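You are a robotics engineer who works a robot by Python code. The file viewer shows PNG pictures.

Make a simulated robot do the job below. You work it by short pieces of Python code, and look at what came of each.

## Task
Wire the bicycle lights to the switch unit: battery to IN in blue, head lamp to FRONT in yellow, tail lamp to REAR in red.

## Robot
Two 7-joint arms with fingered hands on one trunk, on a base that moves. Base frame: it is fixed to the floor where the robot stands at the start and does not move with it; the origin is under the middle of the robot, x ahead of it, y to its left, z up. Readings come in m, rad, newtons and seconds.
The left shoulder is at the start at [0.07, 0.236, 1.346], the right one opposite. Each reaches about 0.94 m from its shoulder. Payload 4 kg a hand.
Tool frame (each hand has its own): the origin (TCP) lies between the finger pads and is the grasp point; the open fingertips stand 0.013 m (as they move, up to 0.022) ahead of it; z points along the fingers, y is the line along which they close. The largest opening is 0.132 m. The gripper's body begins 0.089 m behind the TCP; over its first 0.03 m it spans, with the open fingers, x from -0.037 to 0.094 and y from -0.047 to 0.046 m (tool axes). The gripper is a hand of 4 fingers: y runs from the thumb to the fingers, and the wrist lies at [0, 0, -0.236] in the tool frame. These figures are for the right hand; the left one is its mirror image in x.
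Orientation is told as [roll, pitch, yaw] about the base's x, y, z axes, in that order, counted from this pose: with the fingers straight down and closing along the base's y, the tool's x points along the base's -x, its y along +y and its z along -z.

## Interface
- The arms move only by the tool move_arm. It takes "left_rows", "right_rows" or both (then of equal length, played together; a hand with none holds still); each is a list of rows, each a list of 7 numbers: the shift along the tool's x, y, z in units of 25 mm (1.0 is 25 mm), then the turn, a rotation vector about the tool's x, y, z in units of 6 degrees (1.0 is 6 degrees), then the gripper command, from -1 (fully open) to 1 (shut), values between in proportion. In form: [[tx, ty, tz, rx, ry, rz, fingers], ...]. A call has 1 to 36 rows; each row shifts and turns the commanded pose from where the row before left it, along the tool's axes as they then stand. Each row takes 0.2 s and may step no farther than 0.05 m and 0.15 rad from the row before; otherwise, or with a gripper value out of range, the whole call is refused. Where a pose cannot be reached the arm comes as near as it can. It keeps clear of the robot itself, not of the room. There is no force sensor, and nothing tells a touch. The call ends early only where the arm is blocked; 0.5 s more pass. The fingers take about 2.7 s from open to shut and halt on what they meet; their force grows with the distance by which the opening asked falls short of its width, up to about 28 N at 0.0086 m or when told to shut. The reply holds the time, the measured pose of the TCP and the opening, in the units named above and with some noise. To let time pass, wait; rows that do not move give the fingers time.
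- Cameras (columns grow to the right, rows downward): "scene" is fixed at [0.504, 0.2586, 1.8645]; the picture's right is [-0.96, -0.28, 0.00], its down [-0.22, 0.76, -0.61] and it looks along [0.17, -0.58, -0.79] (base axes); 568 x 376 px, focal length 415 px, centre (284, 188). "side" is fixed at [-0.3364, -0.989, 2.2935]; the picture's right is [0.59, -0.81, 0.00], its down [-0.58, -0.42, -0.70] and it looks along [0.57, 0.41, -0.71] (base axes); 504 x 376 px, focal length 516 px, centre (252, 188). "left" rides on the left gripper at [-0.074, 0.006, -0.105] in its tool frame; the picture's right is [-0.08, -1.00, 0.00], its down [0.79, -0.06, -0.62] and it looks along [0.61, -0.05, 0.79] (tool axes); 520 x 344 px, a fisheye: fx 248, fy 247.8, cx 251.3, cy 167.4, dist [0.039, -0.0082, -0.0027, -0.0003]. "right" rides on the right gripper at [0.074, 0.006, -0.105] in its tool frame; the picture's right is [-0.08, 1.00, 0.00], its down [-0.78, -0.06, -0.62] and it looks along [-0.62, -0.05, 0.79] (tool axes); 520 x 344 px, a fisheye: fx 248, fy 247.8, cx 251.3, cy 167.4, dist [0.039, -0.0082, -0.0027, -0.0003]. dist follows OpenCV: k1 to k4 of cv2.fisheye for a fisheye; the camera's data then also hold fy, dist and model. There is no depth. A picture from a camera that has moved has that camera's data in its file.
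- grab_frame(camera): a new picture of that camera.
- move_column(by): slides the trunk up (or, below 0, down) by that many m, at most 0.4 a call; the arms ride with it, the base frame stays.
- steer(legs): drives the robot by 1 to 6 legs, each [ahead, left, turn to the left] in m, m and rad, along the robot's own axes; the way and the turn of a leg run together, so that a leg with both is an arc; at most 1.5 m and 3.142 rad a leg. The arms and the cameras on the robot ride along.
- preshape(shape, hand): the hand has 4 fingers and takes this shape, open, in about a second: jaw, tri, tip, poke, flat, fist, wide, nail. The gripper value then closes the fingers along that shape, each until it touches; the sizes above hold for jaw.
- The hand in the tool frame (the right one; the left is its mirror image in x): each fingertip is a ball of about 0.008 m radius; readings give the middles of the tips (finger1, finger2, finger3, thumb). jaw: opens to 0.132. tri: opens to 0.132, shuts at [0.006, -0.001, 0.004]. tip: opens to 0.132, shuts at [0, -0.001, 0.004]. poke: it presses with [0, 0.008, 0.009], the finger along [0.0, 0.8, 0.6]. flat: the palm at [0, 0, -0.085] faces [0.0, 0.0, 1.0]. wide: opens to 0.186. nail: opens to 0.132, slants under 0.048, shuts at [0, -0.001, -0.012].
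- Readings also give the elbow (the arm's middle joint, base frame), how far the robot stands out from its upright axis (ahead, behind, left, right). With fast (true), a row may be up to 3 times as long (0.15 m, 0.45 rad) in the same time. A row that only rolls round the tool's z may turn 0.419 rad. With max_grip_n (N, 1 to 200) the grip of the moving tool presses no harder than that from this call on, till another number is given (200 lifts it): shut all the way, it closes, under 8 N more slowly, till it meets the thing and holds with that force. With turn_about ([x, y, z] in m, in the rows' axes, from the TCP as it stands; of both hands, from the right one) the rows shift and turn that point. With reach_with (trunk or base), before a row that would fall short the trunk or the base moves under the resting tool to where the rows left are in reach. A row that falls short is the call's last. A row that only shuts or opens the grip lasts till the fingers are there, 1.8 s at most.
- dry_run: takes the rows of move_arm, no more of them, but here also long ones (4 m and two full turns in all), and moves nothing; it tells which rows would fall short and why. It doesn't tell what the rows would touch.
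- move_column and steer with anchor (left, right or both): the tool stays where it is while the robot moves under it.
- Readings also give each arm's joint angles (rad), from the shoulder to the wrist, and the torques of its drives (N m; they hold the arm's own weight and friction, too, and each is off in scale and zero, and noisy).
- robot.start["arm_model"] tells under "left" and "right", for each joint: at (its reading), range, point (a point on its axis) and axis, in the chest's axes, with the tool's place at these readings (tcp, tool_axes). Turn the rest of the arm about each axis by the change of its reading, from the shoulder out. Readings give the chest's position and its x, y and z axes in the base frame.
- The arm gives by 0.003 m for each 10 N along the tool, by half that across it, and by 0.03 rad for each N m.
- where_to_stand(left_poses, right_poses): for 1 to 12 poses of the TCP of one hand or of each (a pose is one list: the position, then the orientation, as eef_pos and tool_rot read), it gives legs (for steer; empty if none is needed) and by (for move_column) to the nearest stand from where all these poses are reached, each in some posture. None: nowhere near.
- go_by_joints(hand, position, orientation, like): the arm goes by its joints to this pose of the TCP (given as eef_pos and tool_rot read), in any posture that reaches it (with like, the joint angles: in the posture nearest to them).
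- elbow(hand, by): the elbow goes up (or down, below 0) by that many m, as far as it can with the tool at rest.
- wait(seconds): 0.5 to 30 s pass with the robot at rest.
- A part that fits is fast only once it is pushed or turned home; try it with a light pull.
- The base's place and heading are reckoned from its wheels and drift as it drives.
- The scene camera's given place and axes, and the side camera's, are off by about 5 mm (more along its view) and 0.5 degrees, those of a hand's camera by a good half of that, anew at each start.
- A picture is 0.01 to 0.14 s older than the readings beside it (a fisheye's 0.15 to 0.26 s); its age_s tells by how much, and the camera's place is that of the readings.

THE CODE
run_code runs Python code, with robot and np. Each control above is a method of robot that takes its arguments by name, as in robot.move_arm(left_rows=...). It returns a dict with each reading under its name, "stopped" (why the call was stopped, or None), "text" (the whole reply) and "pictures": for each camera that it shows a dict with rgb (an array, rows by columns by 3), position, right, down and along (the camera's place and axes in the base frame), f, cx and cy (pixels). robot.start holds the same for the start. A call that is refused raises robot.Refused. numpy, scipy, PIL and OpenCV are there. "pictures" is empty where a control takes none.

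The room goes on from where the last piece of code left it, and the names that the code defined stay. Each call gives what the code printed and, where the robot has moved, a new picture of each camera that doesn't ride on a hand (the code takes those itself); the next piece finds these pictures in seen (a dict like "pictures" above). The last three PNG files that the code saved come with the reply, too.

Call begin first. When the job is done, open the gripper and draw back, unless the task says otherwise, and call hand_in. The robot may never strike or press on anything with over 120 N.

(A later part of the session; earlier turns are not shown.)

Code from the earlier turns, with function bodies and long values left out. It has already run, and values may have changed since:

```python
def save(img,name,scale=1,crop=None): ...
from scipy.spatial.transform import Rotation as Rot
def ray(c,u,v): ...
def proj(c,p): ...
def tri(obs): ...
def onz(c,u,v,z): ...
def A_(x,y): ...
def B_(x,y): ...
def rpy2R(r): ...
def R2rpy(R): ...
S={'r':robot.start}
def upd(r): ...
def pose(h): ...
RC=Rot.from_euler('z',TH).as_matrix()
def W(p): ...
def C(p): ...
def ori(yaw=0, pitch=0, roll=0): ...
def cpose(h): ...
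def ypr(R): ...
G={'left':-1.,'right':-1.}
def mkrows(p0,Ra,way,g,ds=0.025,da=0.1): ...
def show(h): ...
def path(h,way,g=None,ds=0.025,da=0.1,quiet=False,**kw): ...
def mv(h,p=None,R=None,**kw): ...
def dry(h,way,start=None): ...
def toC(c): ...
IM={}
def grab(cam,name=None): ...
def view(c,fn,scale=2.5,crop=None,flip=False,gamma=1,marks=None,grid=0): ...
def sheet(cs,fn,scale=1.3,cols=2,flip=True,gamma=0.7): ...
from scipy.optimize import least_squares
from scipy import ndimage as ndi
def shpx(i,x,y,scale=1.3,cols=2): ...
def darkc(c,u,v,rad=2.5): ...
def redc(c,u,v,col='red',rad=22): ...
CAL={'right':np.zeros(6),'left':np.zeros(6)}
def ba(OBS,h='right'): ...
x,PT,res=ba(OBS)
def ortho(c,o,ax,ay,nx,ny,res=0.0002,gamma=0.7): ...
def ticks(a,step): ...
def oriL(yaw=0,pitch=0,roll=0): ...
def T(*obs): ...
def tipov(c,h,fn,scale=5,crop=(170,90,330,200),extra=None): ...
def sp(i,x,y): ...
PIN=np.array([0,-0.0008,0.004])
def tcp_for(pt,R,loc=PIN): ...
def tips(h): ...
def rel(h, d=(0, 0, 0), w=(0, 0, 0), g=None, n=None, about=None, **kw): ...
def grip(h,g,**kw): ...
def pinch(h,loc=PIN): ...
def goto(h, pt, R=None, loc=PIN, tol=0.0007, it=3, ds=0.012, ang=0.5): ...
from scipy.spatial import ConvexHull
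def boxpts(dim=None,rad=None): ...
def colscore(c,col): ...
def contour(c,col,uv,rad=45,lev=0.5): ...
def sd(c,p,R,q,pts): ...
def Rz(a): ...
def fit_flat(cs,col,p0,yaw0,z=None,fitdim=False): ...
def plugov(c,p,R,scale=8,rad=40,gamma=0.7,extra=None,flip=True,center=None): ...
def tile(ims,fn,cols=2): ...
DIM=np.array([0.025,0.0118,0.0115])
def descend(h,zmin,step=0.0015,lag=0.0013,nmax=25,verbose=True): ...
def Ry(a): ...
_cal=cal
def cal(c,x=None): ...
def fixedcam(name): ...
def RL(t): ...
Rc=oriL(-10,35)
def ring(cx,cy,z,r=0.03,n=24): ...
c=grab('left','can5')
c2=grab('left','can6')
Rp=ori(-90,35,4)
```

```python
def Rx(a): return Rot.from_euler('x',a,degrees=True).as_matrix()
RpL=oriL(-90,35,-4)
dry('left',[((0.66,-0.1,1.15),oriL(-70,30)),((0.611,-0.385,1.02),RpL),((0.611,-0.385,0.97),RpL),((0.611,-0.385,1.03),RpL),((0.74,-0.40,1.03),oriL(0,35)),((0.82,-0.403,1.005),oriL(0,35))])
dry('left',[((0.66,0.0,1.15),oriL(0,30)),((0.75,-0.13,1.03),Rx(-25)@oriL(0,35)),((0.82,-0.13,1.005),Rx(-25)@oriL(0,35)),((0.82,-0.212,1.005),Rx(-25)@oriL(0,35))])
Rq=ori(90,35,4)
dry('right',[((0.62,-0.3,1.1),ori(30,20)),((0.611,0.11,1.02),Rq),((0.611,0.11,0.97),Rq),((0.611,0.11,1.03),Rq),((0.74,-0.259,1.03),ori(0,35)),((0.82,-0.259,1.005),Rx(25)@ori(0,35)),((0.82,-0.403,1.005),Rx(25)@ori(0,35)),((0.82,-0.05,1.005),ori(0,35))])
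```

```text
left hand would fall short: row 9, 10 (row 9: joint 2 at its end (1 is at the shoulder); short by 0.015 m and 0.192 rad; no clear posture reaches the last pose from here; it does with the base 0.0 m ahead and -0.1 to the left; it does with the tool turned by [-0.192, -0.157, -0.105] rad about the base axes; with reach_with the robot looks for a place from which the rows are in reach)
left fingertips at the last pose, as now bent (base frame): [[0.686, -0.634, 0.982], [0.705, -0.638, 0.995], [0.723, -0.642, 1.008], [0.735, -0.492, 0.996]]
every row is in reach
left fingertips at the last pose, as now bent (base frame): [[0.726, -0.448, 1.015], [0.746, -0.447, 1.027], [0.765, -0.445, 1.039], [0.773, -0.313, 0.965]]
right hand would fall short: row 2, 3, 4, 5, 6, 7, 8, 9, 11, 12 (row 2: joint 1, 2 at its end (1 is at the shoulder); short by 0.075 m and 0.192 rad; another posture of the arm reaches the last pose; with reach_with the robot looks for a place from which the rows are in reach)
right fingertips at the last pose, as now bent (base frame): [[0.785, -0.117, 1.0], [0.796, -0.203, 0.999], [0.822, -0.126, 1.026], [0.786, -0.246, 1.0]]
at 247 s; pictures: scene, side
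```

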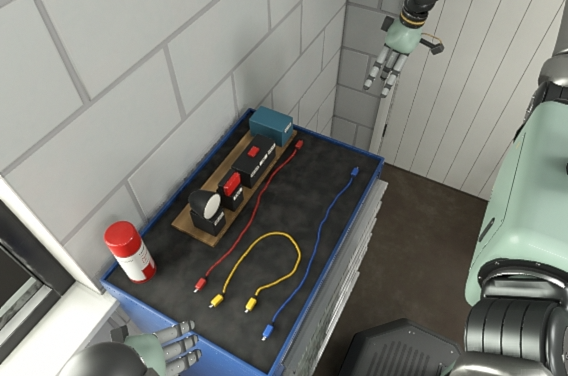

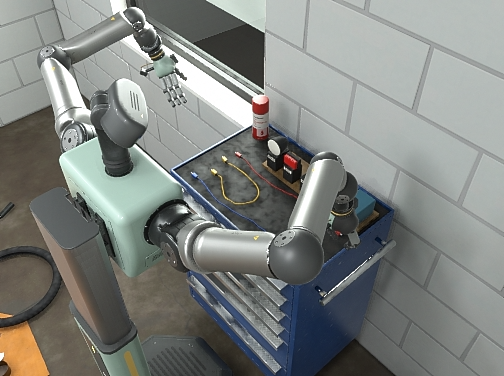

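```python
mv('right',(0.58,-0.55,1.28),ori(0,30))
p,R=pose('right');q=np.array(S['r']['right_joint angles']);print(q)
try:
    r=upd(robot.go_by_joints(hand='right',position=[float(a) for a in W((0.62,-0.48,1.25))],orientation=[float(a) for a in R2rpy(RC@ori(0,30))],like=[2.3,0.9,-2.1,2.0,-1.2,0.1,0.8]))
    show('right')
except robot.Refused as e: print('refused',e)
```

```text
right p [ 0.5812 -0.552   1.2777] ypr [ 0.5 29.8  0.2] gap 0.0267 q [0.689, 2.056, -0.119, 2.402, -1.241, 0.368, 0.817] elb [ 0.174 -0.688  1.487]
   err mm [ 1.2 -2.  -2.3] deg 0.6
[ 0.689  2.056 -0.119  2.402 -1.241  0.368  0.817]
right p [ 0.6189 -0.479   1.25  ] ypr [-0.1 29.7  0. ] gap 0.0267 q [2.894, 1.288, -2.274, 2.461, -1.464, 0.185, 1.11] elb [ 0.304 -0.706  1.461]
at 255 s; pictures: scene, side
```

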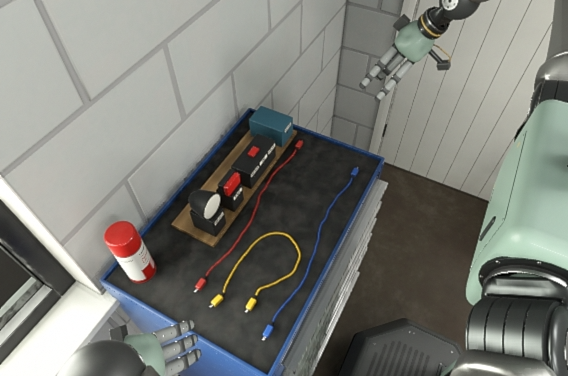

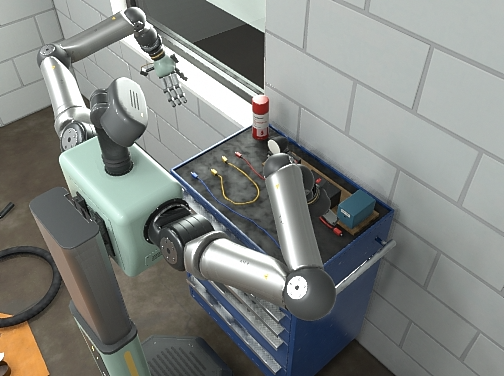

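```python
dry('right',[((0.68,-0.42,1.1),ori(-30,20)),((0.611,-0.385,1.02),Rp),((0.611,-0.385,0.97),Rp),((0.611,-0.385,1.03),Rp),((0.74,-0.40,1.03),ori(0,35)),((0.82,-0.403,1.005),Rx(25)@ori(0,35))])
dry('right',[((0.68,-0.3,1.1),ori(30,20)),((0.611,0.11,1.02),Rq),((0.611,0.11,0.97),Rq),((0.611,0.11,1.03),Rq),((0.74,-0.259,1.03),ori(0,35)),((0.82,-0.259,1.005),Rx(25)@ori(0,35)),((0.82,-0.403,1.005),Rx(25)@ori(0,35)),((0.82,-0.05,1.005),ori(0,35))])
```

```text
right hand would fall short: row 3, 4, 5, 6 (row 3: joint 5, 7 at its end (1 is at the shoulder); short by 0.026 m and 0.227 rad; another posture of the arm reaches the last pose; with reach_with the robot looks for a place from which the rows are in reach)
right fingertips at the last pose, as now bent (base frame): [[0.713, -0.471, 1.046], [0.726, -0.548, 1.011], [0.748, -0.49, 1.069], [0.717, -0.587, 0.993]]
every row is in reach
right fingertips at the last pose, as now bent (base frame): [[0.789, -0.118, 1.002], [0.8, -0.203, 1.002], [0.826, -0.127, 1.028], [0.79, -0.246, 1.003]]
at 255 s; pictures: scene, side
```

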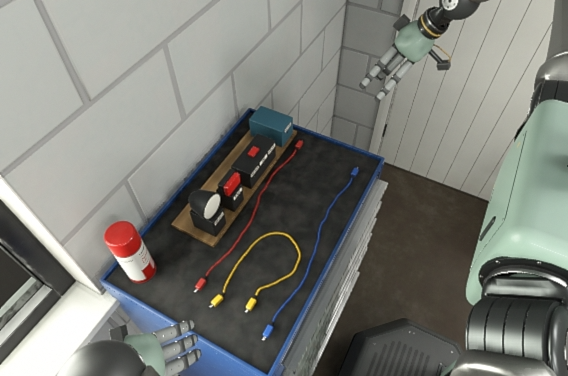

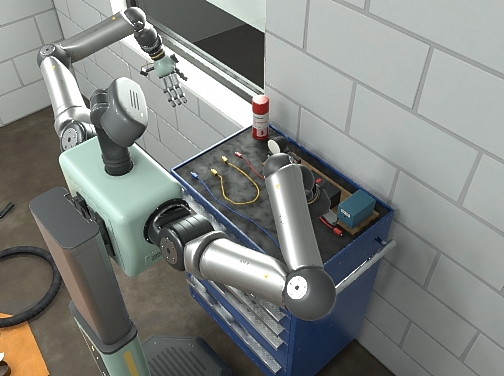

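```python
Rv=ori(-90,0,2)
way=[((0.66,-0.42,1.1),ori(-40,10)),((0.611,-0.389,1.02),Rv)]
dry('right',way+[((0.611,-0.389,0.97),Rv),((0.72,-0.41,0.97),ori(0,0,2))])
```

```text
every row is in reach
right fingertips at the last pose, as now bent (base frame): [[0.618, -0.45, 0.986], [0.624, -0.533, 0.966], [0.663, -0.46, 0.985], [0.615, -0.576, 0.966]]
at 255 s; pictures: scene, side
```

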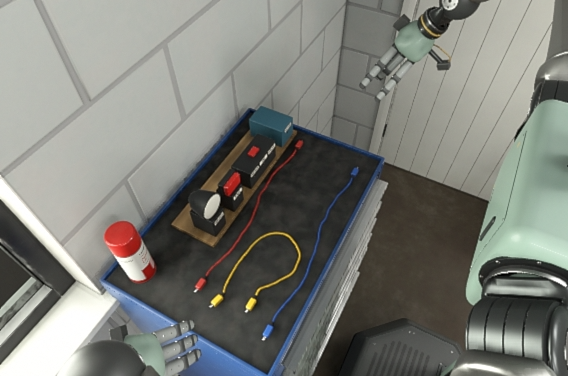

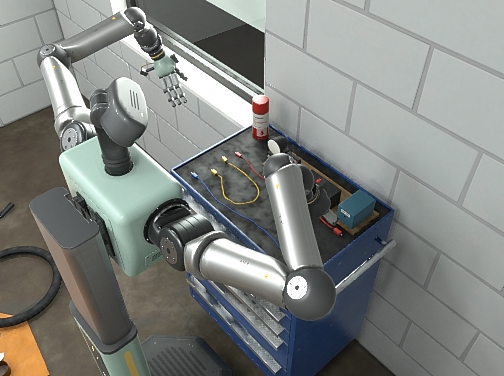

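```python
path('right',way);upd(robot.wait(seconds=0.5));grab('right','b0')
mv('right',(0.611,-0.37,0.99),Rv);upd(robot.wait(seconds=0.5));grab('right','b1')
p0=np.array([0.611,-0.389,0.963])
for l,z in((['b0'],0.963),(['b1'],0.963),(['b0','b1'],None)):
    p,y,e=fit_flat([IM[n] for n in l],'blue',p0,-90,z=z);print(l,p,y,e)
tile([plugov(IM[n],p,Rz(y)) for n in('b0','b1')],'a.png');tipov(IM['b1'],'right','b.png',2.5,None)
```

```text
right p [ 0.6131 -0.3893  1.0198] ypr [-89.8   0.2   2.1] gap 0.0267 q [2.025, 0.859, -2.192, 2.211, -1.176, 0.04, 2.845] elb [ 0.482 -0.629  1.439]
   err mm [ 2.1 -0.3 -0.2] deg 0.24
right p [ 0.6111 -0.3704  0.9906] ypr [-90.1  -0.2   1.9] gap 0.0267 q [1.913, 0.817, -2.143, 2.189, -1.168, -0.024, 2.882] elb [ 0.501 -0.616  1.415]
   err mm [ 0.1 -0.4  0.6] deg 0.21
['b0'] [ 0.6144 -0.3881  0.963 ] -90.18862775905043 0.4526424055707352
['b1'] [ 0.6151 -0.3887  0.963 ] -90.91655196232637 0.6092987315414402
['b0', 'b1'] [ 0.6143 -0.3858  0.967 ] -89.43792735579652 0.5938586088252009
at 261 s; pictures: scene, side, a.png, b.png
```

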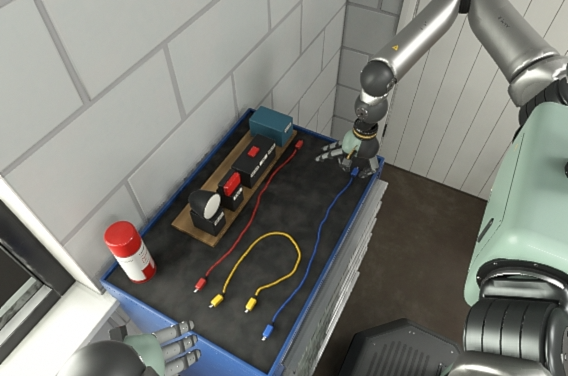

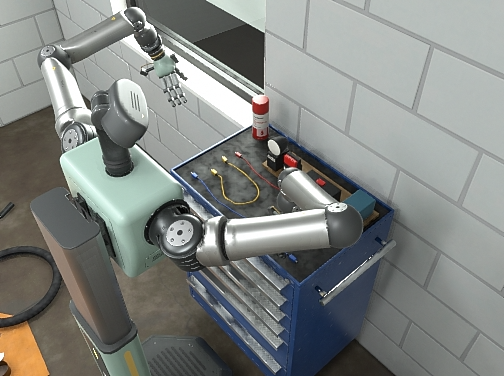

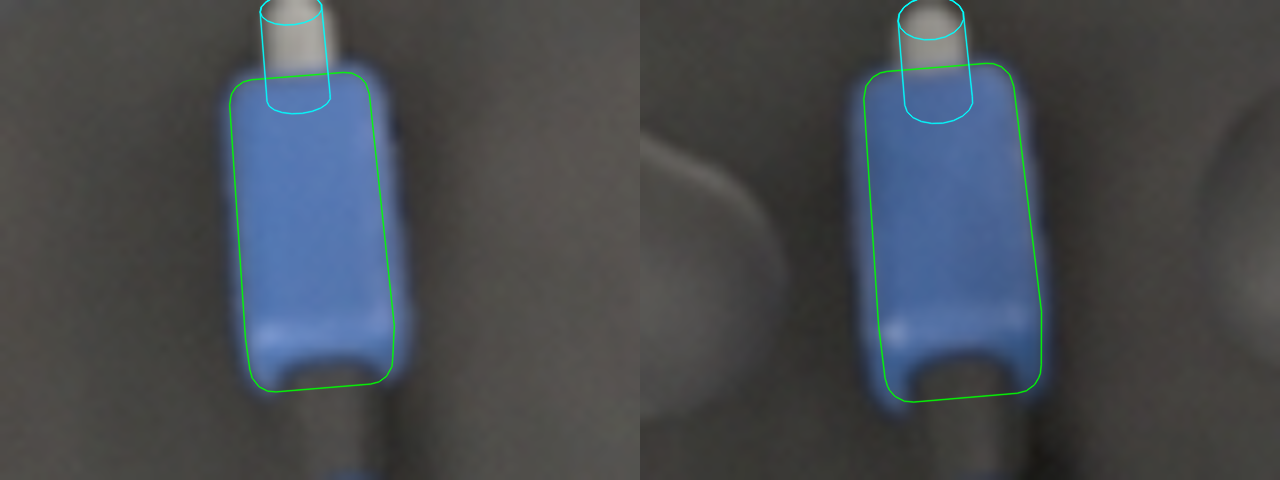

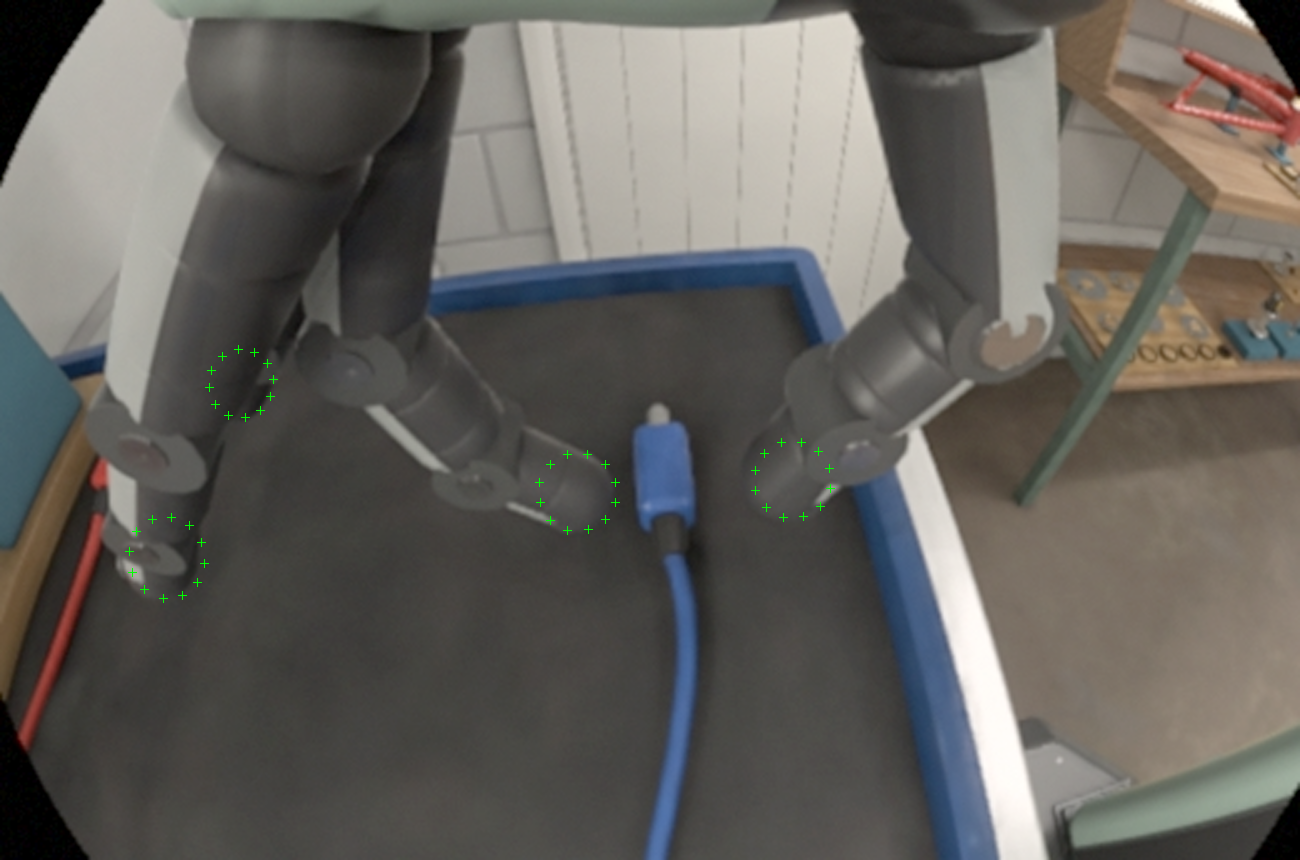

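```python
for n in('v0','v1','b0','b1','w0','t7'):
    c=IM[n];p,R=c['poses'][c['cam']];print(n,R.T@(c['position']-p),R.T@c['along'])
goto('right',(0.6140,-0.385,0.980),Rv,it=2)
descend('right',0.962,step=0.002,lag=0.0018)
for g in(0.72,0.80,0.84,0.88,0.93,1):
    grip('right',g);upd(robot.wait(seconds=0.8));print(g,S['r']['right_finger_gap'],S['r']['right_fingertips'])
c=grab('right','b2');view(c,'a.png',6,(160,90,340,200),flip=True,gamma=0.7)
```

```text
v0 [ 0.0746  0.0047 -0.1039] [-0.6153 -0.0466  0.7869]
v1 [ 0.0769  0.0053 -0.1048] [-0.6159 -0.0479  0.7864]
b0 [ 0.0729  0.0048 -0.1043] [-0.6153 -0.0471  0.7869]
b1 [ 0.0735  0.0058 -0.1049] [-0.6156 -0.0502  0.7865]
w0 [-0.0742  0.0052 -0.1061] [ 0.6153 -0.0498  0.7869]
t7 [-0.0748  0.0075 -0.1038] [ 0.6147 -0.0485  0.7874]
0 [ 0.6132 -0.3852  0.9802] lag 1.5 [-0.6  0.1  0.   0.5]
1 [ 0.6132 -0.3865  0.9775] lag 0.8 [-0.9 -0.5 -0.   0.2]
2 [ 0.6141 -0.387   0.9748] lag 0.1 [-0.8 -0.2  0.1  0.2]
3 [ 0.6139 -0.3873  0.9734] lag 0.7 [-0.8 -0.4 -0.2  0.1]
4 [ 0.6124 -0.3872  0.9716] lag 0.9 [-2.5  0.3 -0.9  0.4]
5 [ 0.613  -0.3863  0.9699] lag 1.2 [-2.7 -0.2 -1.6  0.1]
6 [ 0.6133 -0.3862  0.9697] lag 3.0 [-4.9 -0.4 -1.6 -0.2]
0.72 0.0177 [[0.0223, 0.1025, -0.0122], [0.0001, 0.0179, 0.0047], [-0.0231, 0.1005, -0.011], [-0.0005, -0.0166, 0.0019]]
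0.8 0.0147 [[0.0225, 0.0859, 0.0014], [0.0005, 0.0117, 0.0036], [-0.0228, 0.0855, 0.0011], [0.0006, -0.0146, 0.0016]]
0.84 0.0137 [[0.0227, 0.0888, -0.0009], [0.0005, 0.0117, 0.0036], [-0.0238, 0.078, 0.0037], [-0.0004, -0.0144, 0.0023]]
0.88 0.0133 [[0.0226, 0.083, 0.0021], [0.0001, 0.0108, 0.0034], [-0.0223, 0.0772, 0.0032], [0.0002, -0.0127, 0.0019]]
0.93 0.0133 [[0.0226, 0.0766, 0.0043], [-0.0003, 0.0116, 0.0028], [-0.0223, 0.0772, 0.0032], [0.0002, -0.0127, 0.0019]]
1 0.0133 [[0.0226, 0.0766, 0.0043], [-0.0003, 0.0116, 0.0028], [-0.0223, 0.0772, 0.0032], [0.0002, -0.0127, 0.0019]]
at 275 s; pictures: scene, side, a.png
```

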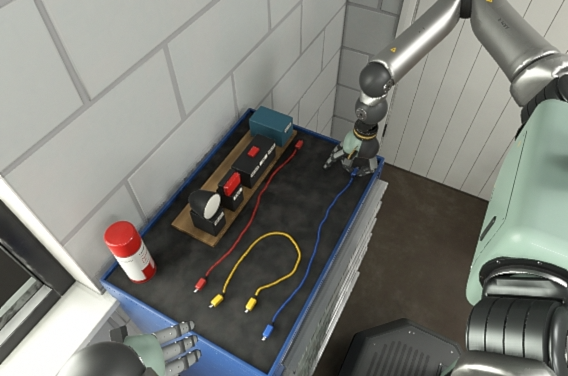

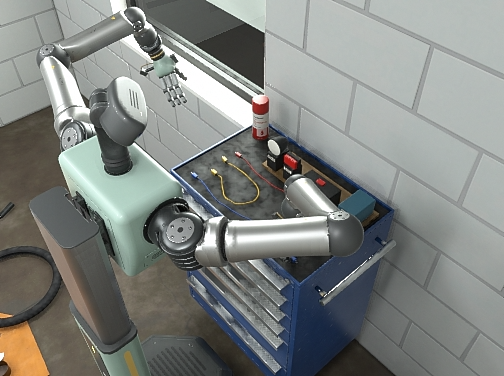

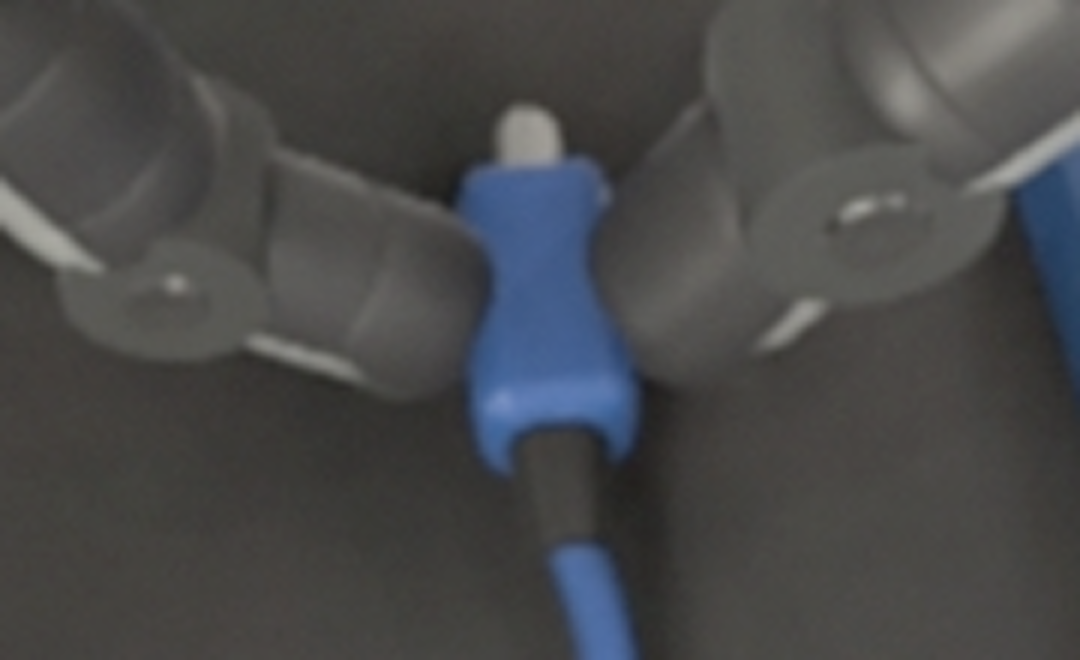

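```python
def rawpose(h):
    p,R=pose(h); return C(p),RC.T@R
EST={h:list(rawpose(h)) for h in('left','right')}
def cpose(h): return EST[h][0].copy(),EST[h][1].copy()
def blend(h,k):
    p,R=rawpose(h);e=p-EST[h][0];w=Rot.from_matrix(R@EST[h][1].T).as_rotvec()
    if np.linalg.norm(e)>0.007 or np.linalg.norm(w)>0.04:
        print('resync',h,e*1000,np.degrees(w));k=1
    EST[h][0]=EST[h][0]+k*e;EST[h][1]=Rot.from_rotvec(k*w).as_matrix()@EST[h][1]
def lagv(h): return (rawpose(h)[0]-EST[h][0])*1000
def send(h,rows,k=0.25,**kw):
    for i in range(0,len(rows),36):
        part=rows[i:i+36]
        r=upd(robot.move_arm(**{h+'_rows':part},**kw))
        p,R=EST[h]
        for row in part:
            p=p+R@np.array(row[:3])*0.025;R=R@Rot.from_rotvec(np.radians(6)*np.array(row[3:6])).as_matrix()
        EST[h]=[p,R]
        if r.get('stopped'):
            blend(h,1);return r
    if k:blend(h,k)
    return r
def path(h,way,g=None,ds=0.025,da=0.1,quiet=False,k=0.25,**kw):
    if g is not None:G[h]=g
    p,R=cpose(h);r=send(h,mkrows(p,R,way,G[h],ds,da),k,**kw)
    p,R=cpose(h);e=p-np.asarray(way[-1][0])
    if not quiet or np.linalg.norm(e)>0.003 or r.get('stopped'):
        show(h);print('   err mm',(e*1000).round(1),'lag',lagv(h).round(1))
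    return r
def rel(h,d=(0,0,0),w=(0,0,0),g=None,n=None,about=None,k=0.15,**kw):
    if g is not None:G[h]=g
    p,R=cpose(h);d=np.asarray(d,float);R1=Rot.from_rotvec(np.radians(w)).as_matrix()@R
    p1=p+d
    if about is not None: p1=p+R@about+d-R1@about
    ds=0.025 if n is None else max(np.linalg.norm(p1-p)/n,1e-6)*1.0001
    return send(h,mkrows(p,R,[(p1,R1)],G[h],ds,0.1),k,**kw)
def goto(h,pt,R=None,loc=PIN,ds=0.012,it=1,**kw):
    if R is None:R=cpose(h)[1]
    for i in range(it): mv(h,tcp_for(pt,R,loc),R,quiet=True,ds=ds,**kw)
    return pinch(h,loc)-pt
def descend(h,zmin,step=0.0015,lag=0.002,nmax=25,verbose=True,dtq=2.2):
    tq0=np.array(S['r'][h+'_joint torques'])
    for i in range(nmax):
        rel(h,(0,0,-step),k=0);z=pinch(h)[2];l=lagv(h)[2];dt=(np.array(S['r'][h+'_joint torques'])-tq0)
        if verbose:print(i,pinch(h),'lag',lagv(h).round(1),dt[:4].round(1))
        if l>lag*1000 or z<zmin or dt[0]<-dtq:break
    return l
MNT={'right':dict(position=np.array([0.074,0.0051,-0.1047]))}
# nominal mounts in the tool frame: averaged over all stored pictures
for h in('left','right'):
    L=[c for c in IM.values() if c['cam']==h]
    m={k:np.mean([c['poses'][h][1].T@(c[k]-(c['poses'][h][0] if k=='position' else 0)) for c in L],0) for k in('position','right','down','along')}
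    M=Rot.from_matrix(np.c_[m['right'],m['down'],m['along']]).as_matrix()
    m.update(right=M[:,0],down=M[:,1],along=M[:,2]);MNT[h]=m;print(h,len(L),m)
def grab(cam,name=None,n=1):
    cs=[toC(robot.grab_frame(camera=cam)['pictures'][cam]) for i in range(n)];c=cs[-1]
    if n>1:c['rgb']=np.mean([x['rgb'] for x in cs],0).round().astype(np.uint8)
    c['cam']=cam;c['poses']={h:cpose(h) for h in('left','right')}
    if cam in MNT:
        p,R=cpose(cam);m=MNT[cam];c['given']=c['position'];c['tips']=S['r'][cam+'_fingertips']
        c['position']=p+R@m['position']
        for k in('right','down','along'):c[k]=R@m[k]
    if name:IM[name]=c
    return c
rel('right',(0,0,0.02),n=4,k=1);rel('right',(0,0,0.01),k=0.5);rel('right',(0,0,0.005),k=0.33)
path('right',[((0.66,-0.42,1.0),ori(-45,0,2)),((0.725,-0.405,0.995),ori(8,0,2))],ds=0.012)
c=grab('right');view(c,'a.png',2.5,flip=True,gamma=0.7)
```

```text
left 25 {'position': array([-0.0741,  0.0061, -0.1053]), 'right': array([-0.0774, -0.997 , -0.0002]), 'down': array([ 0.7849, -0.0608, -0.6167]), 'along': array([ 0.6148, -0.0479,  0.7872])}
right 11 {'position': array([ 0.0749,  0.0054, -0.1047]), 'right': array([-0.0775,  0.997 ,  0.    ]), 'down': array([-0.7847, -0.061 , -0.6168]), 'along': array([-0.615 , -0.0479,  0.7871])}
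right p [ 0.7249 -0.4048  0.9951] ypr [8.  0.1 2. ] gap 0.0132 q [1.883, 0.717, -2.18, 1.719, -1.114, 0.192, 0.836] elb [ 0.524 -0.588  1.419]
   err mm [-0.1  0.2  0.1] lag [-0.2  0.7  0.1]
at 282 s; pictures: scene, side, a.png
```

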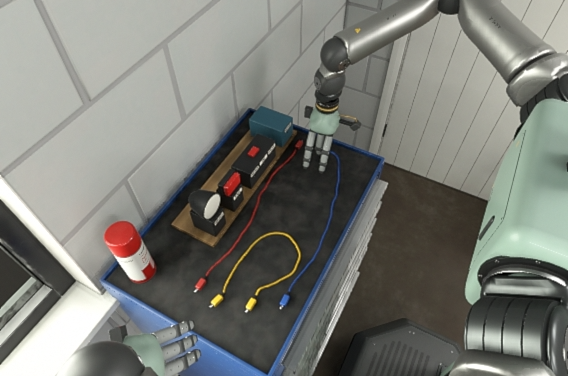

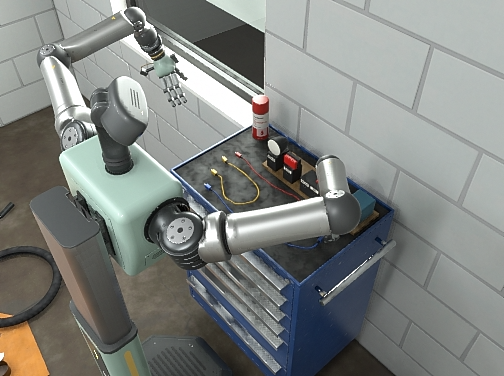

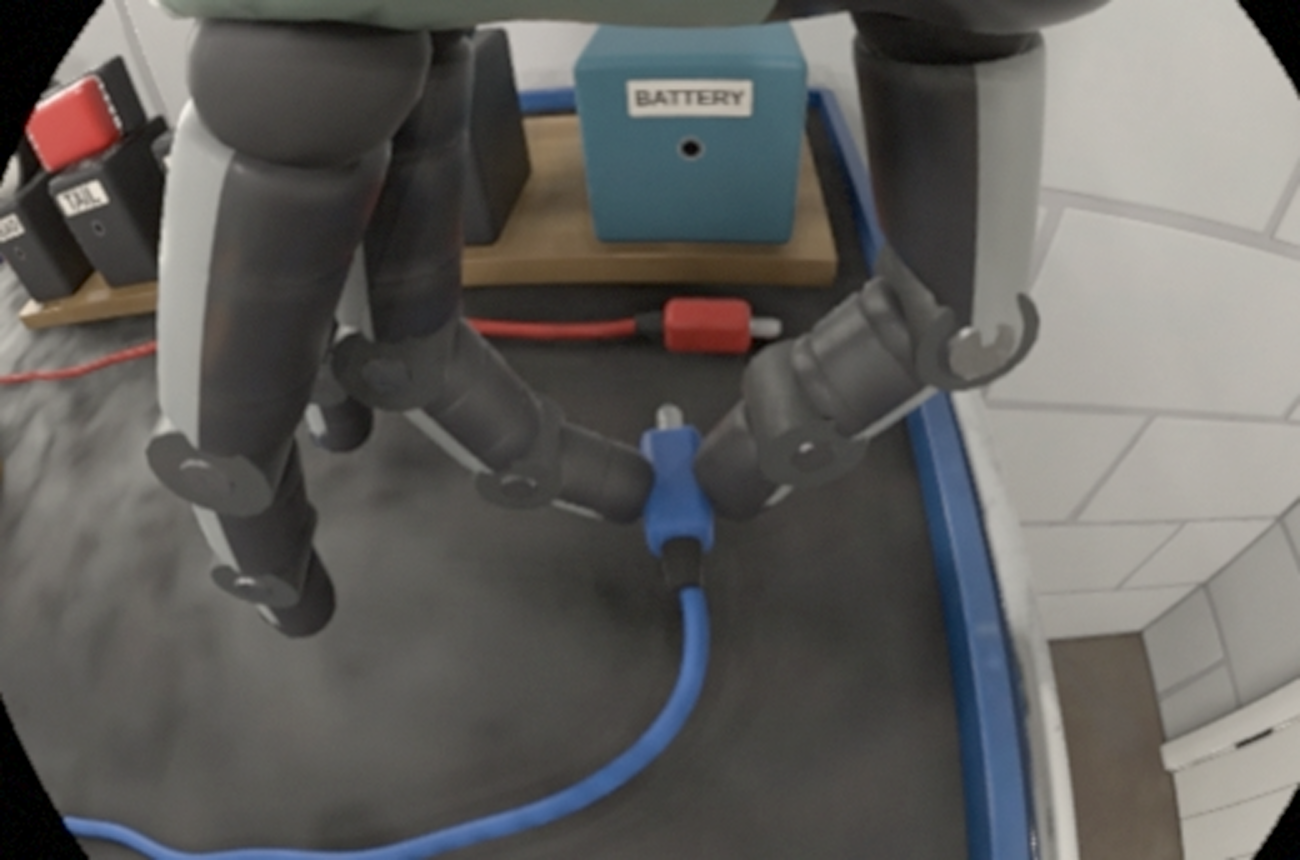

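```python
MNT['right']['position']=np.array([0.0742,0.0058,-0.105]);MNT['left']['position']=np.array([-0.0742,0.0058,-0.105])
def blob(c,u,v,rad=6):
    g=ndi.gaussian_filter(c['rgb'].astype(float).mean(2),0.6)
    for it in range(3):
        x0=int(round(u));y0=int(round(v));Y,X=np.mgrid[y0-rad:y0+rad+1,x0-rad:x0+rad+1];w=g[Y,X];m=np.hypot(X-u,Y-v)<=rad
        lo=w[m].min();hi=np.percentile(w[m],70);ww=np.clip((lo+0.6*(hi-lo))-w,0,None)*m
        u=(ww*X).sum()/ww.sum();v=(ww*Y).sum()/ww.sum()
    return u,v
def onu(c,u,v,u0):
    o,d=ray(c,u,v);return o+d*(u0-o[0])/d[0]
c=cal(grab('right'));uv=darkc(c,*proj(c,PT['BAT']),7)
for d in[(0,0,0),(0,.5,0),(0,.5,0),(0,.5,0),(0,-.5,0),(0,-.5,0),(0,-.5,0),(0,0,.5),(0,0,.5),(0,0,.5),(0,0,-.5),(0,0,-.5),(0,0,-.5),(0,2,0),(0,-2,0),(3,0,0),(-3,0,0)]:
    rel('right',np.array(d)/1000,k=0);upd(robot.wait(seconds=0.5));c=cal(grab('right'));uv=blob(c,*uv)
    print(d,np.round(uv,2),((onu(c,*uv,0.836)-PT['BAT'])*1000).round(2),'lag',lagv('right').round(1))
```

```text
(0, 0, 0) [243.13 283.67] [0.   1.07 3.11] lag [-0.3  0.6  0.3]
(0, 0.5, 0) [242.8  283.09] [0.   1.31 2.59] lag [-0.3  0.6  0. ]
(0, 0.5, 0) [241.06 282.73] [0.   0.45 2.3 ] lag [-0.3  1.6  1.5]
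(0, 0.5, 0) [241.25 282.68] [0.   1.1  2.25] lag [-0.2  0.7  0.2]
(0, -0.5, 0) [241.19 282.71] [0.   0.56 2.28] lag [ 0.1 -0.4  1.2]
(0, -0.5, 0) [242.51 282.31] [0.  1.1 1.9] lag [0.  0.1 1.2]
(0, -0.5, 0) [242.41 282.42] [0.   0.52 2.  ] lag [0.  0.6 1.2]
(0, 0, 0.5) [244.3  282.28] [0.   2.   2.36] lag [-0.7  1.5 -0.3]
(0, 0, 0.5) [244.23 282.31] [0.   1.94 2.89] lag [-0.7  1.6 -0.9]
(0, 0, 0.5) [243.05 282.06] [0.   1.02 3.17] lag [-0.4  1.4 -0.2]
(0, 0, -0.5) [244.43 282.99] [0.   2.09 3.48] lag [-1.   0.7 -0.2]
(0, 0, -0.5) [243.89 282.39] [0.   1.68 2.47] lag [-0.7  1.1  0.7]
(0, 0, -0.5) [244.08 284.08] [0.   1.8  3.46] lag [-0.2  1.2 -0.1]
(0, 2, 0) [242.45 283.71] [0.   2.54 3.14] lag [-0.9  0.9  1.3]
(0, -2, 0) [244.9  283.07] [0.   2.46 2.56] lag [-0.2 -0.4  0.4]
(3, 0, 0) [244.36 281.46] [0.   1.89 2.58] lag [-1.6  0.   0.4]
(-3, 0, 0) [245.75 283.45] [0.   3.12 2.88] lag [ 0.8 -1.3 -0.2]
at 298 s; pictures: scene, side
```

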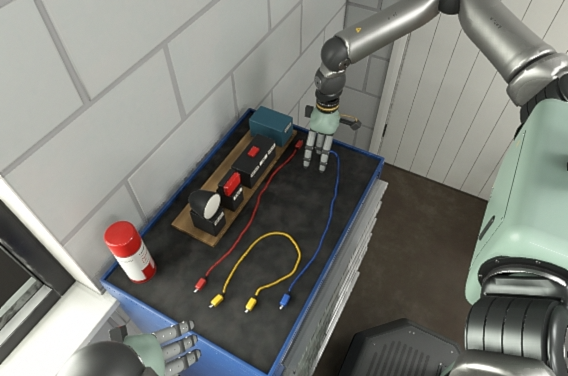

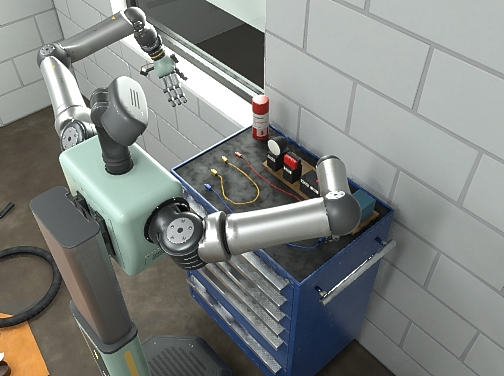

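```python
goto('right',(0.728,-0.405,0.979),ori(8,0,1))
descend('right',0.968,step=0.002,lag=0.0018)
grip('right',0.6);upd(robot.wait(seconds=0.5))
rel('right',(0,0,0.025))
Rp=ori(0,30,4)
goto('right',(0.722,-0.405,0.992),Rp);upd(robot.wait(seconds=0.5));c=grab('right','b3',n=2)
p,y,e=fit_flat([c],'blue',np.array([0.728,-0.405,0.966]),0,z=0.966);print(p,y,e)
view(c,'a.png',2.5,flip=True,gamma=0.7);tile([plugov(c,p,Rz(y))],'b.png',1)
```

```text
0 [ 0.728  -0.405   0.9769] lag [ 0.2  1.5 -0.1] [-1.4 -0.8 -0.3 -0.4]
1 [ 0.728  -0.405   0.9749] lag [ 0.4  0.8 -0.6] [-1.6 -0.9  0.1 -0.5]
2 [ 0.728  -0.405   0.9729] lag [1.7 1.7 0.5] [-1.5 -0.4 -0.  -0. ]
3 [ 0.728  -0.405   0.9709] lag [ 0.   0.8 -0.7] [-0.3  0.2 -0.1  0. ]
4 [ 0.728  -0.405   0.9689] lag [0.9 1.  0.4] [-1.8 -0.8 -0.6 -0.5]
5 [ 0.728  -0.405   0.9669] lag [0.9 0.8 2.3] [-5.1  0.2 -2.2 -0.4]
[ 0.735  -0.4071  0.966 ] 2.12121341378925 0.755025869168378
at 307 s; pictures: scene, side, a.png, b.png
```

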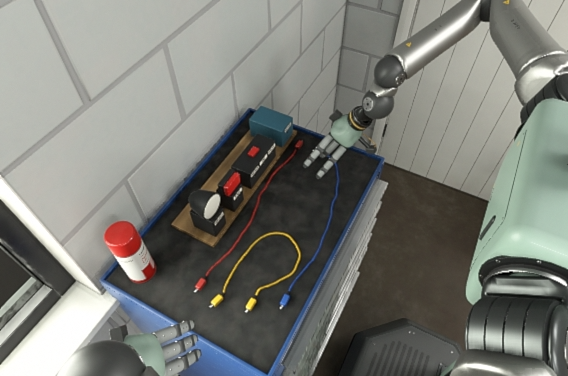

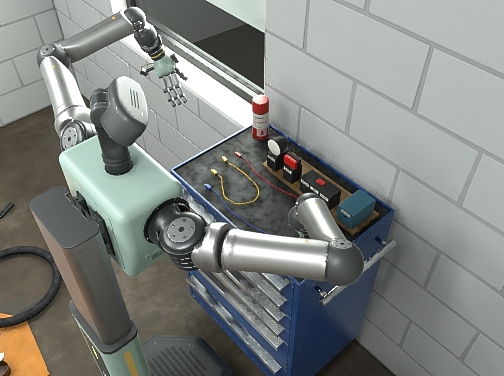

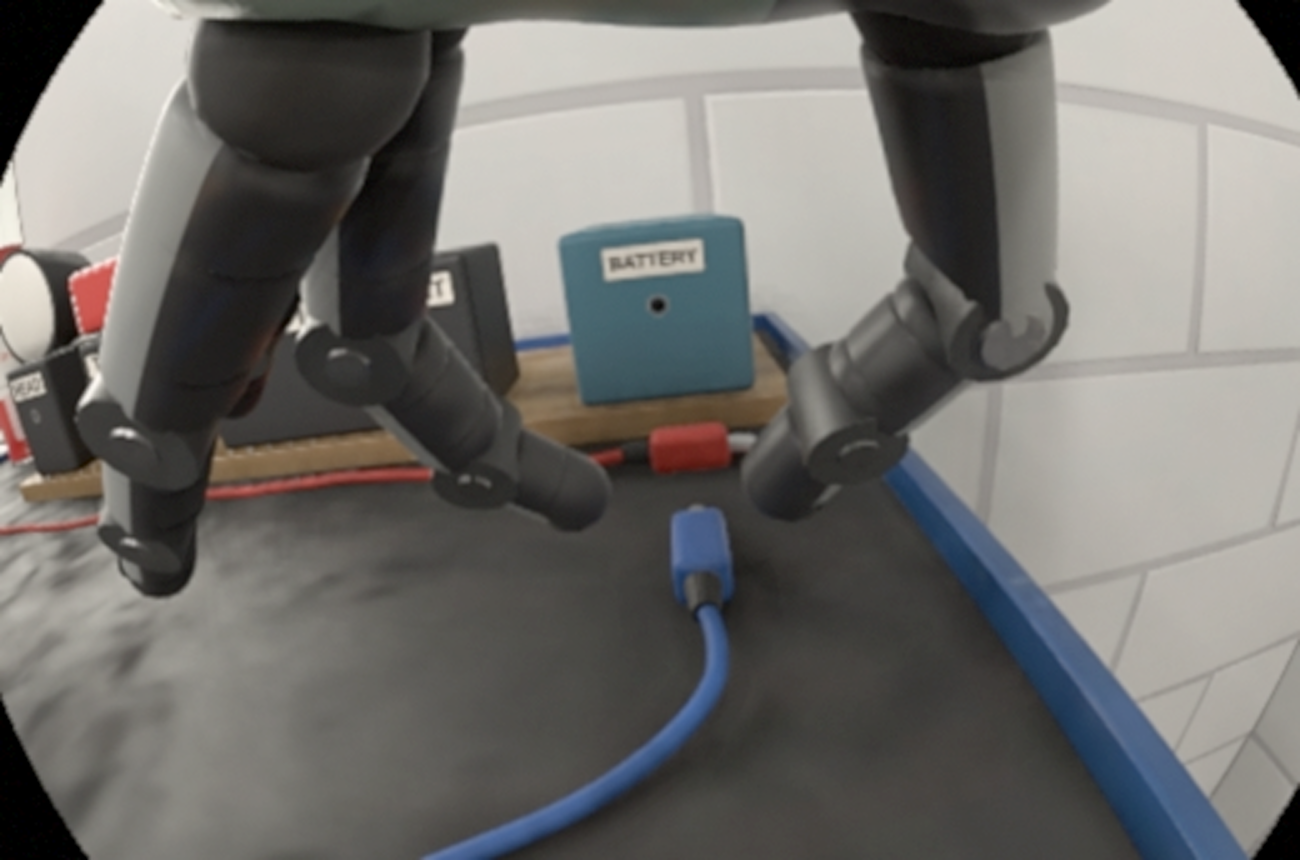

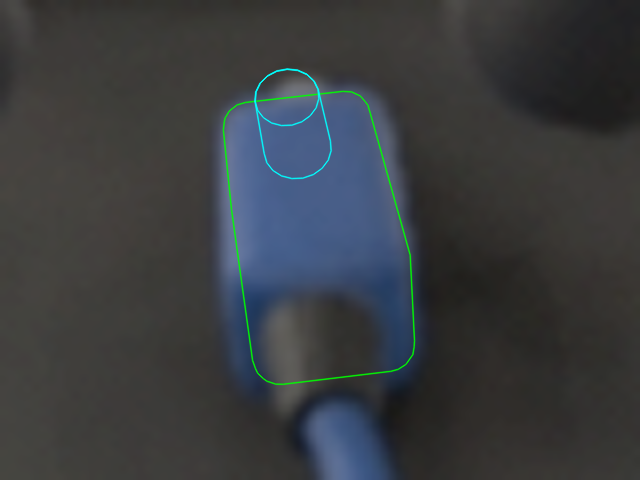

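```python
grip('right',-0.6)
vs=[((0.73,-0.405,1.01),ori(0,30,0)),((0.725,-0.405,1.0),ori(0,0,0)),((0.73,-0.39,1.01),ori(35,15,0)),((0.73,-0.41,1.01),ori(-35,15,0)),((0.72,-0.39,1.04),ori(0,20,25)),((0.76,-0.35,1.03),ori(0,30,-10)),((0.70,-0.37,1.05),ori(60,10,0)),((0.77,-0.28,1.02),ori(0,30,0)),((0.76,-0.2,1.02),ori(0,25,0)),((0.76,-0.11,1.02),ori(0,30,0))]
dry('right',vs)
for i,vw in enumerate(vs):
    path('right',[vw],quiet=True);upd(robot.wait(seconds=0.6));blend('right',0.3);grab('right','x%d'%i,n=2)
path('right',[((0.72,-0.40,1.03),ori(0,30))])
sheet([IM['x%d'%i] for i in range(10)],'a.png',scale=0.87,cols=3)
```

```text
every row is in reach
right fingertips at the last pose, as now bent (base frame): [[0.715, -0.161, 1.018], [0.734, -0.209, 1.014], [0.754, -0.17, 1.041], [0.707, -0.327, 1.017]]
right p [ 0.7197 -0.3995  1.0301] ypr [-0. 30.  0.] gap 0.1056 q [1.883, 0.976, -2.091, 2.208, -1.044, -0.496, 1.133] elb [ 0.462 -0.651  1.399]
   err mm [-0.3  0.5  0.1] lag [-0.9  1.6  0.2]
at 339 s; pictures: scene, side, a.png
```

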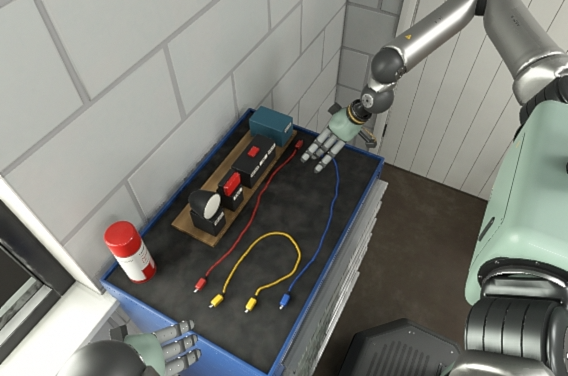

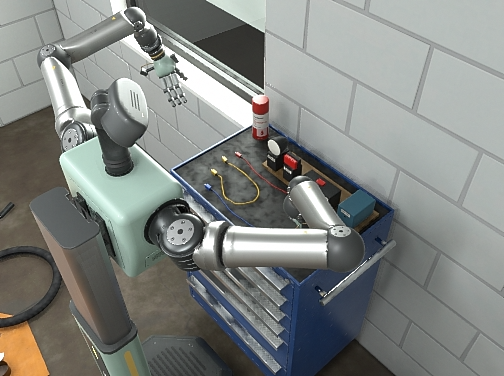

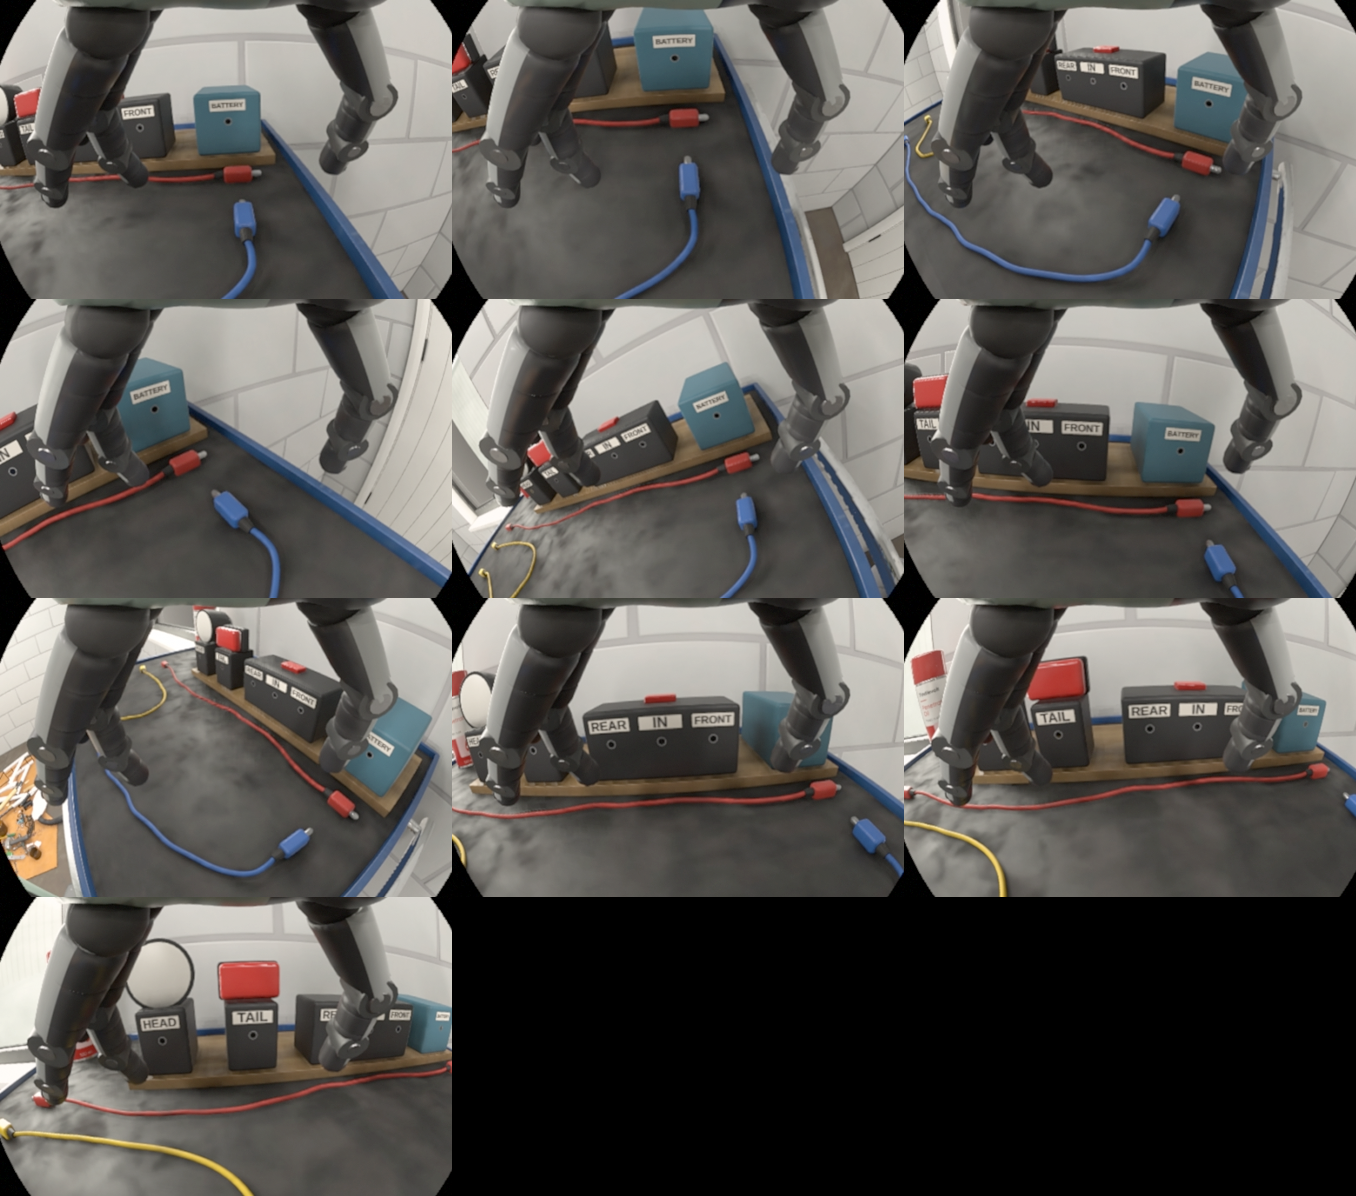

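```python
rawx={'BAT':{0:(228,121),1:(674,58),2:(1208,103),3:(155,409),4:(717,416),5:(1181,451),6:(369,755)},
'FRONT':{0:(139,127),2:(1121,86),4:(642,444),5:(1080,446),7:(713,738),9:(398,1028)},
'IN':{2:(1092,80),3:(12,471),4:(613,457),7:(661,741),8:(1198,727)},
'REAR':{2:(1068,78),7:(611,744),8:(1150,728)},
'TAIL':{8:(1058,734),9:(252,1035)},'HEAD':{9:(162,1041)}}
OX=[]
for k,d in rawx.items():
    for i,xy in d.items():
        c=IM['x%d'%i];u,v=shpx(i,*xy,scale=0.87,cols=3);u,v=darkc(c,u,v,1.5);OX.append((k,'x%d'%i,u,v))
def hullpts(q):
    eq=ConvexHull(q).equations;d=(q@eq[:,:2].T+eq[:,2]).max(1);return q[d>-0.8]
PLG={'blue':[np.array([0.729,-0.406,0.967]),2,[0,1,2,3,4,5,6]],'red':[np.array([0.801,-0.409,0.965]),-90,[0,1,2,3,4,5,6,7]]}
CT=[]
for col,(p,y,vsn) in PLG.items():
    for i in vsn:
        c=cal(IM['x%d'%i]);q=hullpts(contour(c,col,proj(c,p),rad=32));CT.append((col,'x%d'%i,q[::3]))
names=list(rawx);vn=['x%d'%i for i in range(10)]
S0=np.array([[0.836,v,1.007] for v in(-0.402,-0.305,-0.259,-0.212,-0.13,-0.049)])
def camv(n,xc,xv):
    c=_cal(IM[n],xc);d=dict(c);Rw=Rot.from_rotvec(xv[3:]).as_matrix();p=c['poses']['right'][0]
    d['position']=p+Rw@(c['position']-p)+xv[:3]
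    for k in('right','down','along'):d[k]=Rw@c[k]
    return d
def unp(x):
    return x[:6],x[6:66].reshape(10,6),S0+x[66:84].reshape(6,3),x[84:92].reshape(2,4),DIM+x[92:95],x[95]
def f(x):
    xc,xv,Sx,pl,dim,bias=unp(x);cs={n:camv(n,xc,xv[i]) for i,n in enumerate(vn)};r=[]
    for k,n,u,v in OX:r.append((proj(cs[n],Sx[names.index(k)])-(u,v))/0.25)
    pts=boxpts(dim)
    for col,n,q in CT:
        j=list(PLG).index(col);r.append((sd(cs[n],PLG[col][0]+pl[j,:3],Rz(PLG[col][1]+pl[j,3]*1000),q,pts)-bias*1000)/0.8)
    r+=[xc[:3]/0.004,xc[3:]/0.007,(xv[:,:3]/0.0006).ravel(),(xv[:,3:]/0.003).ravel(),[(Sx[5,0]-Sx[4,0])/0.0005,(dim[1]-dim[2])/0.001,bias/0.0005]]
    return np.concatenate(r)
s=least_squares(f,np.zeros(96),x_scale=0.001,loss='soft_l1',max_nfev=25)
xc,xv,Sx,pl,dim,bias=unp(s.x);cov=np.linalg.inv(s.jac.T@s.jac);sdv=np.sqrt(np.diag(cov))*1000
print('cal',xc*1000,sdv[:6]);print(xv*1000);print(Sx);print(pl+np.array([np.r_[v[0],v[1]/1000] for v in PLG.values()]));print('dim',dim,sdv[92:],bias*1000)
print(s.fun[:2*len(OX)].std()*0.25)
```

```text
cal [-3.5706  1.1268  4.5221  0.5888 -5.9012  1.3883] [0.9109 0.7198 1.2667 3.012  4.1071 3.5312]
[[ -0.0022   1.1666   0.2697   1.2707  -1.1234   1.642 ]
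 [ -0.0489  -0.0412  -0.0429   1.5907  -1.3312  -2.193 ]
 [ -0.0539  -0.3611  -0.3664  -3.2528   0.8042   0.2076]
 [ -0.0819  -0.5164  -0.257   -3.7711   1.2674   0.6987]
 [ -0.2044   0.0124   0.4905   2.9653  -0.1113   1.0975]
 [  0.4291   0.0121  -0.2692   1.0443  -1.8564  -0.8146]
 [  0.2786   0.2575   0.9017  -0.5727  -0.2397  -0.1553]
 [  0.0112   0.2211  -0.5914 -10.0856   1.3308   0.4434]
 [ -0.2741  -0.297    0.0835   0.9531  -0.1698  -1.5844]
 [  0.0157   0.0058   0.0507   0.0356  -0.0909  -0.009 ]]
[[ 0.8355 -0.4039  1.0109]
 [ 0.8361 -0.3085  1.0112]
 [ 0.8377 -0.2631  1.0103]
 [ 0.8394 -0.2161  1.0096]
 [ 0.8318 -0.1331  1.0132]
 [ 0.8318 -0.0509  1.0124]]
[[ 0.7335 -0.4074  0.9681 -0.0013]
 [ 0.7998 -0.4088  0.9689 -0.0901]]
dim [0.0236 0.0112 0.0112] [0.2791 0.2506 0.2589 0.2133] 1.0379099585227676
0.32249817329016767
at 339 s; pictures: none, as the robot has not moved
```

```python
CAL['right']=xc.copy();SOCK=dict(zip(names,Sx));DIM=np.array([0.024,0.0113,0.0113]);BP=boxpts()
BIAS={'right':0.95,'left':0.4}
def fit_flat(cs,col,p0,yaw0,z=None,rad=40):
    cs=[cal(c) for c in cs];qs=[hullpts(contour(c,col,proj(c,p0),rad=rad)) for c in cs]
    def un(x): return np.array([x[0],x[1],x[2] if z is None else z]),Rz(x[3]*1000)
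    def f(x):
        p,R=un(x);return np.concatenate([sd(c,p,R,q,BP)-BIAS[c['cam']] for c,q in zip(cs,qs)]+[[(x[2]-p0[2])*100]])
    best=None
    for dy in(0,-25,25):
        s=least_squares(f,np.r_[p0,(yaw0+dy)/1000],x_scale=0.001,loss='soft_l1',f_scale=1)
        s=least_squares(f,s.x,x_scale=0.001,loss='cauchy',f_scale=0.5)
        if best is None or s.cost<best.cost:best=s
    s=best;p,R=un(s.x)
    return p,s.x[3]*1000,np.median(np.abs(s.fun))
grip('right',0.62)
Rp=ori(0,30,3)
goto('right',(0.728,-0.4065,0.988),Rp);upd(robot.wait(seconds=0.5));c=grab('right','b4',n=2)
for z in(0.968,None):
    p,y,e=fit_flat([c],'blue',np.array([0.7335,-0.407,0.968]),0,z=z);print(p,y,e)
tipov(c,'right','a.png',5,(130,80,380,220));tile([plugov(c,p,Rz(y))],'b.png',1);print(tips('right'))
```

```text
[ 0.7314 -0.407   0.968 ] -0.784740115444372 0.23571583211723923
[ 0.729  -0.407   0.9693] -0.6391379233236767 0.15462046916964312
[[ 0.697  -0.3044  0.995 ]
 [ 0.7278 -0.3854  0.9882]
 [ 0.7378 -0.3065  1.0171]
 [ 0.7285 -0.4291  0.9874]]
at 343 s; pictures: scene, side, a.png, b.png
```

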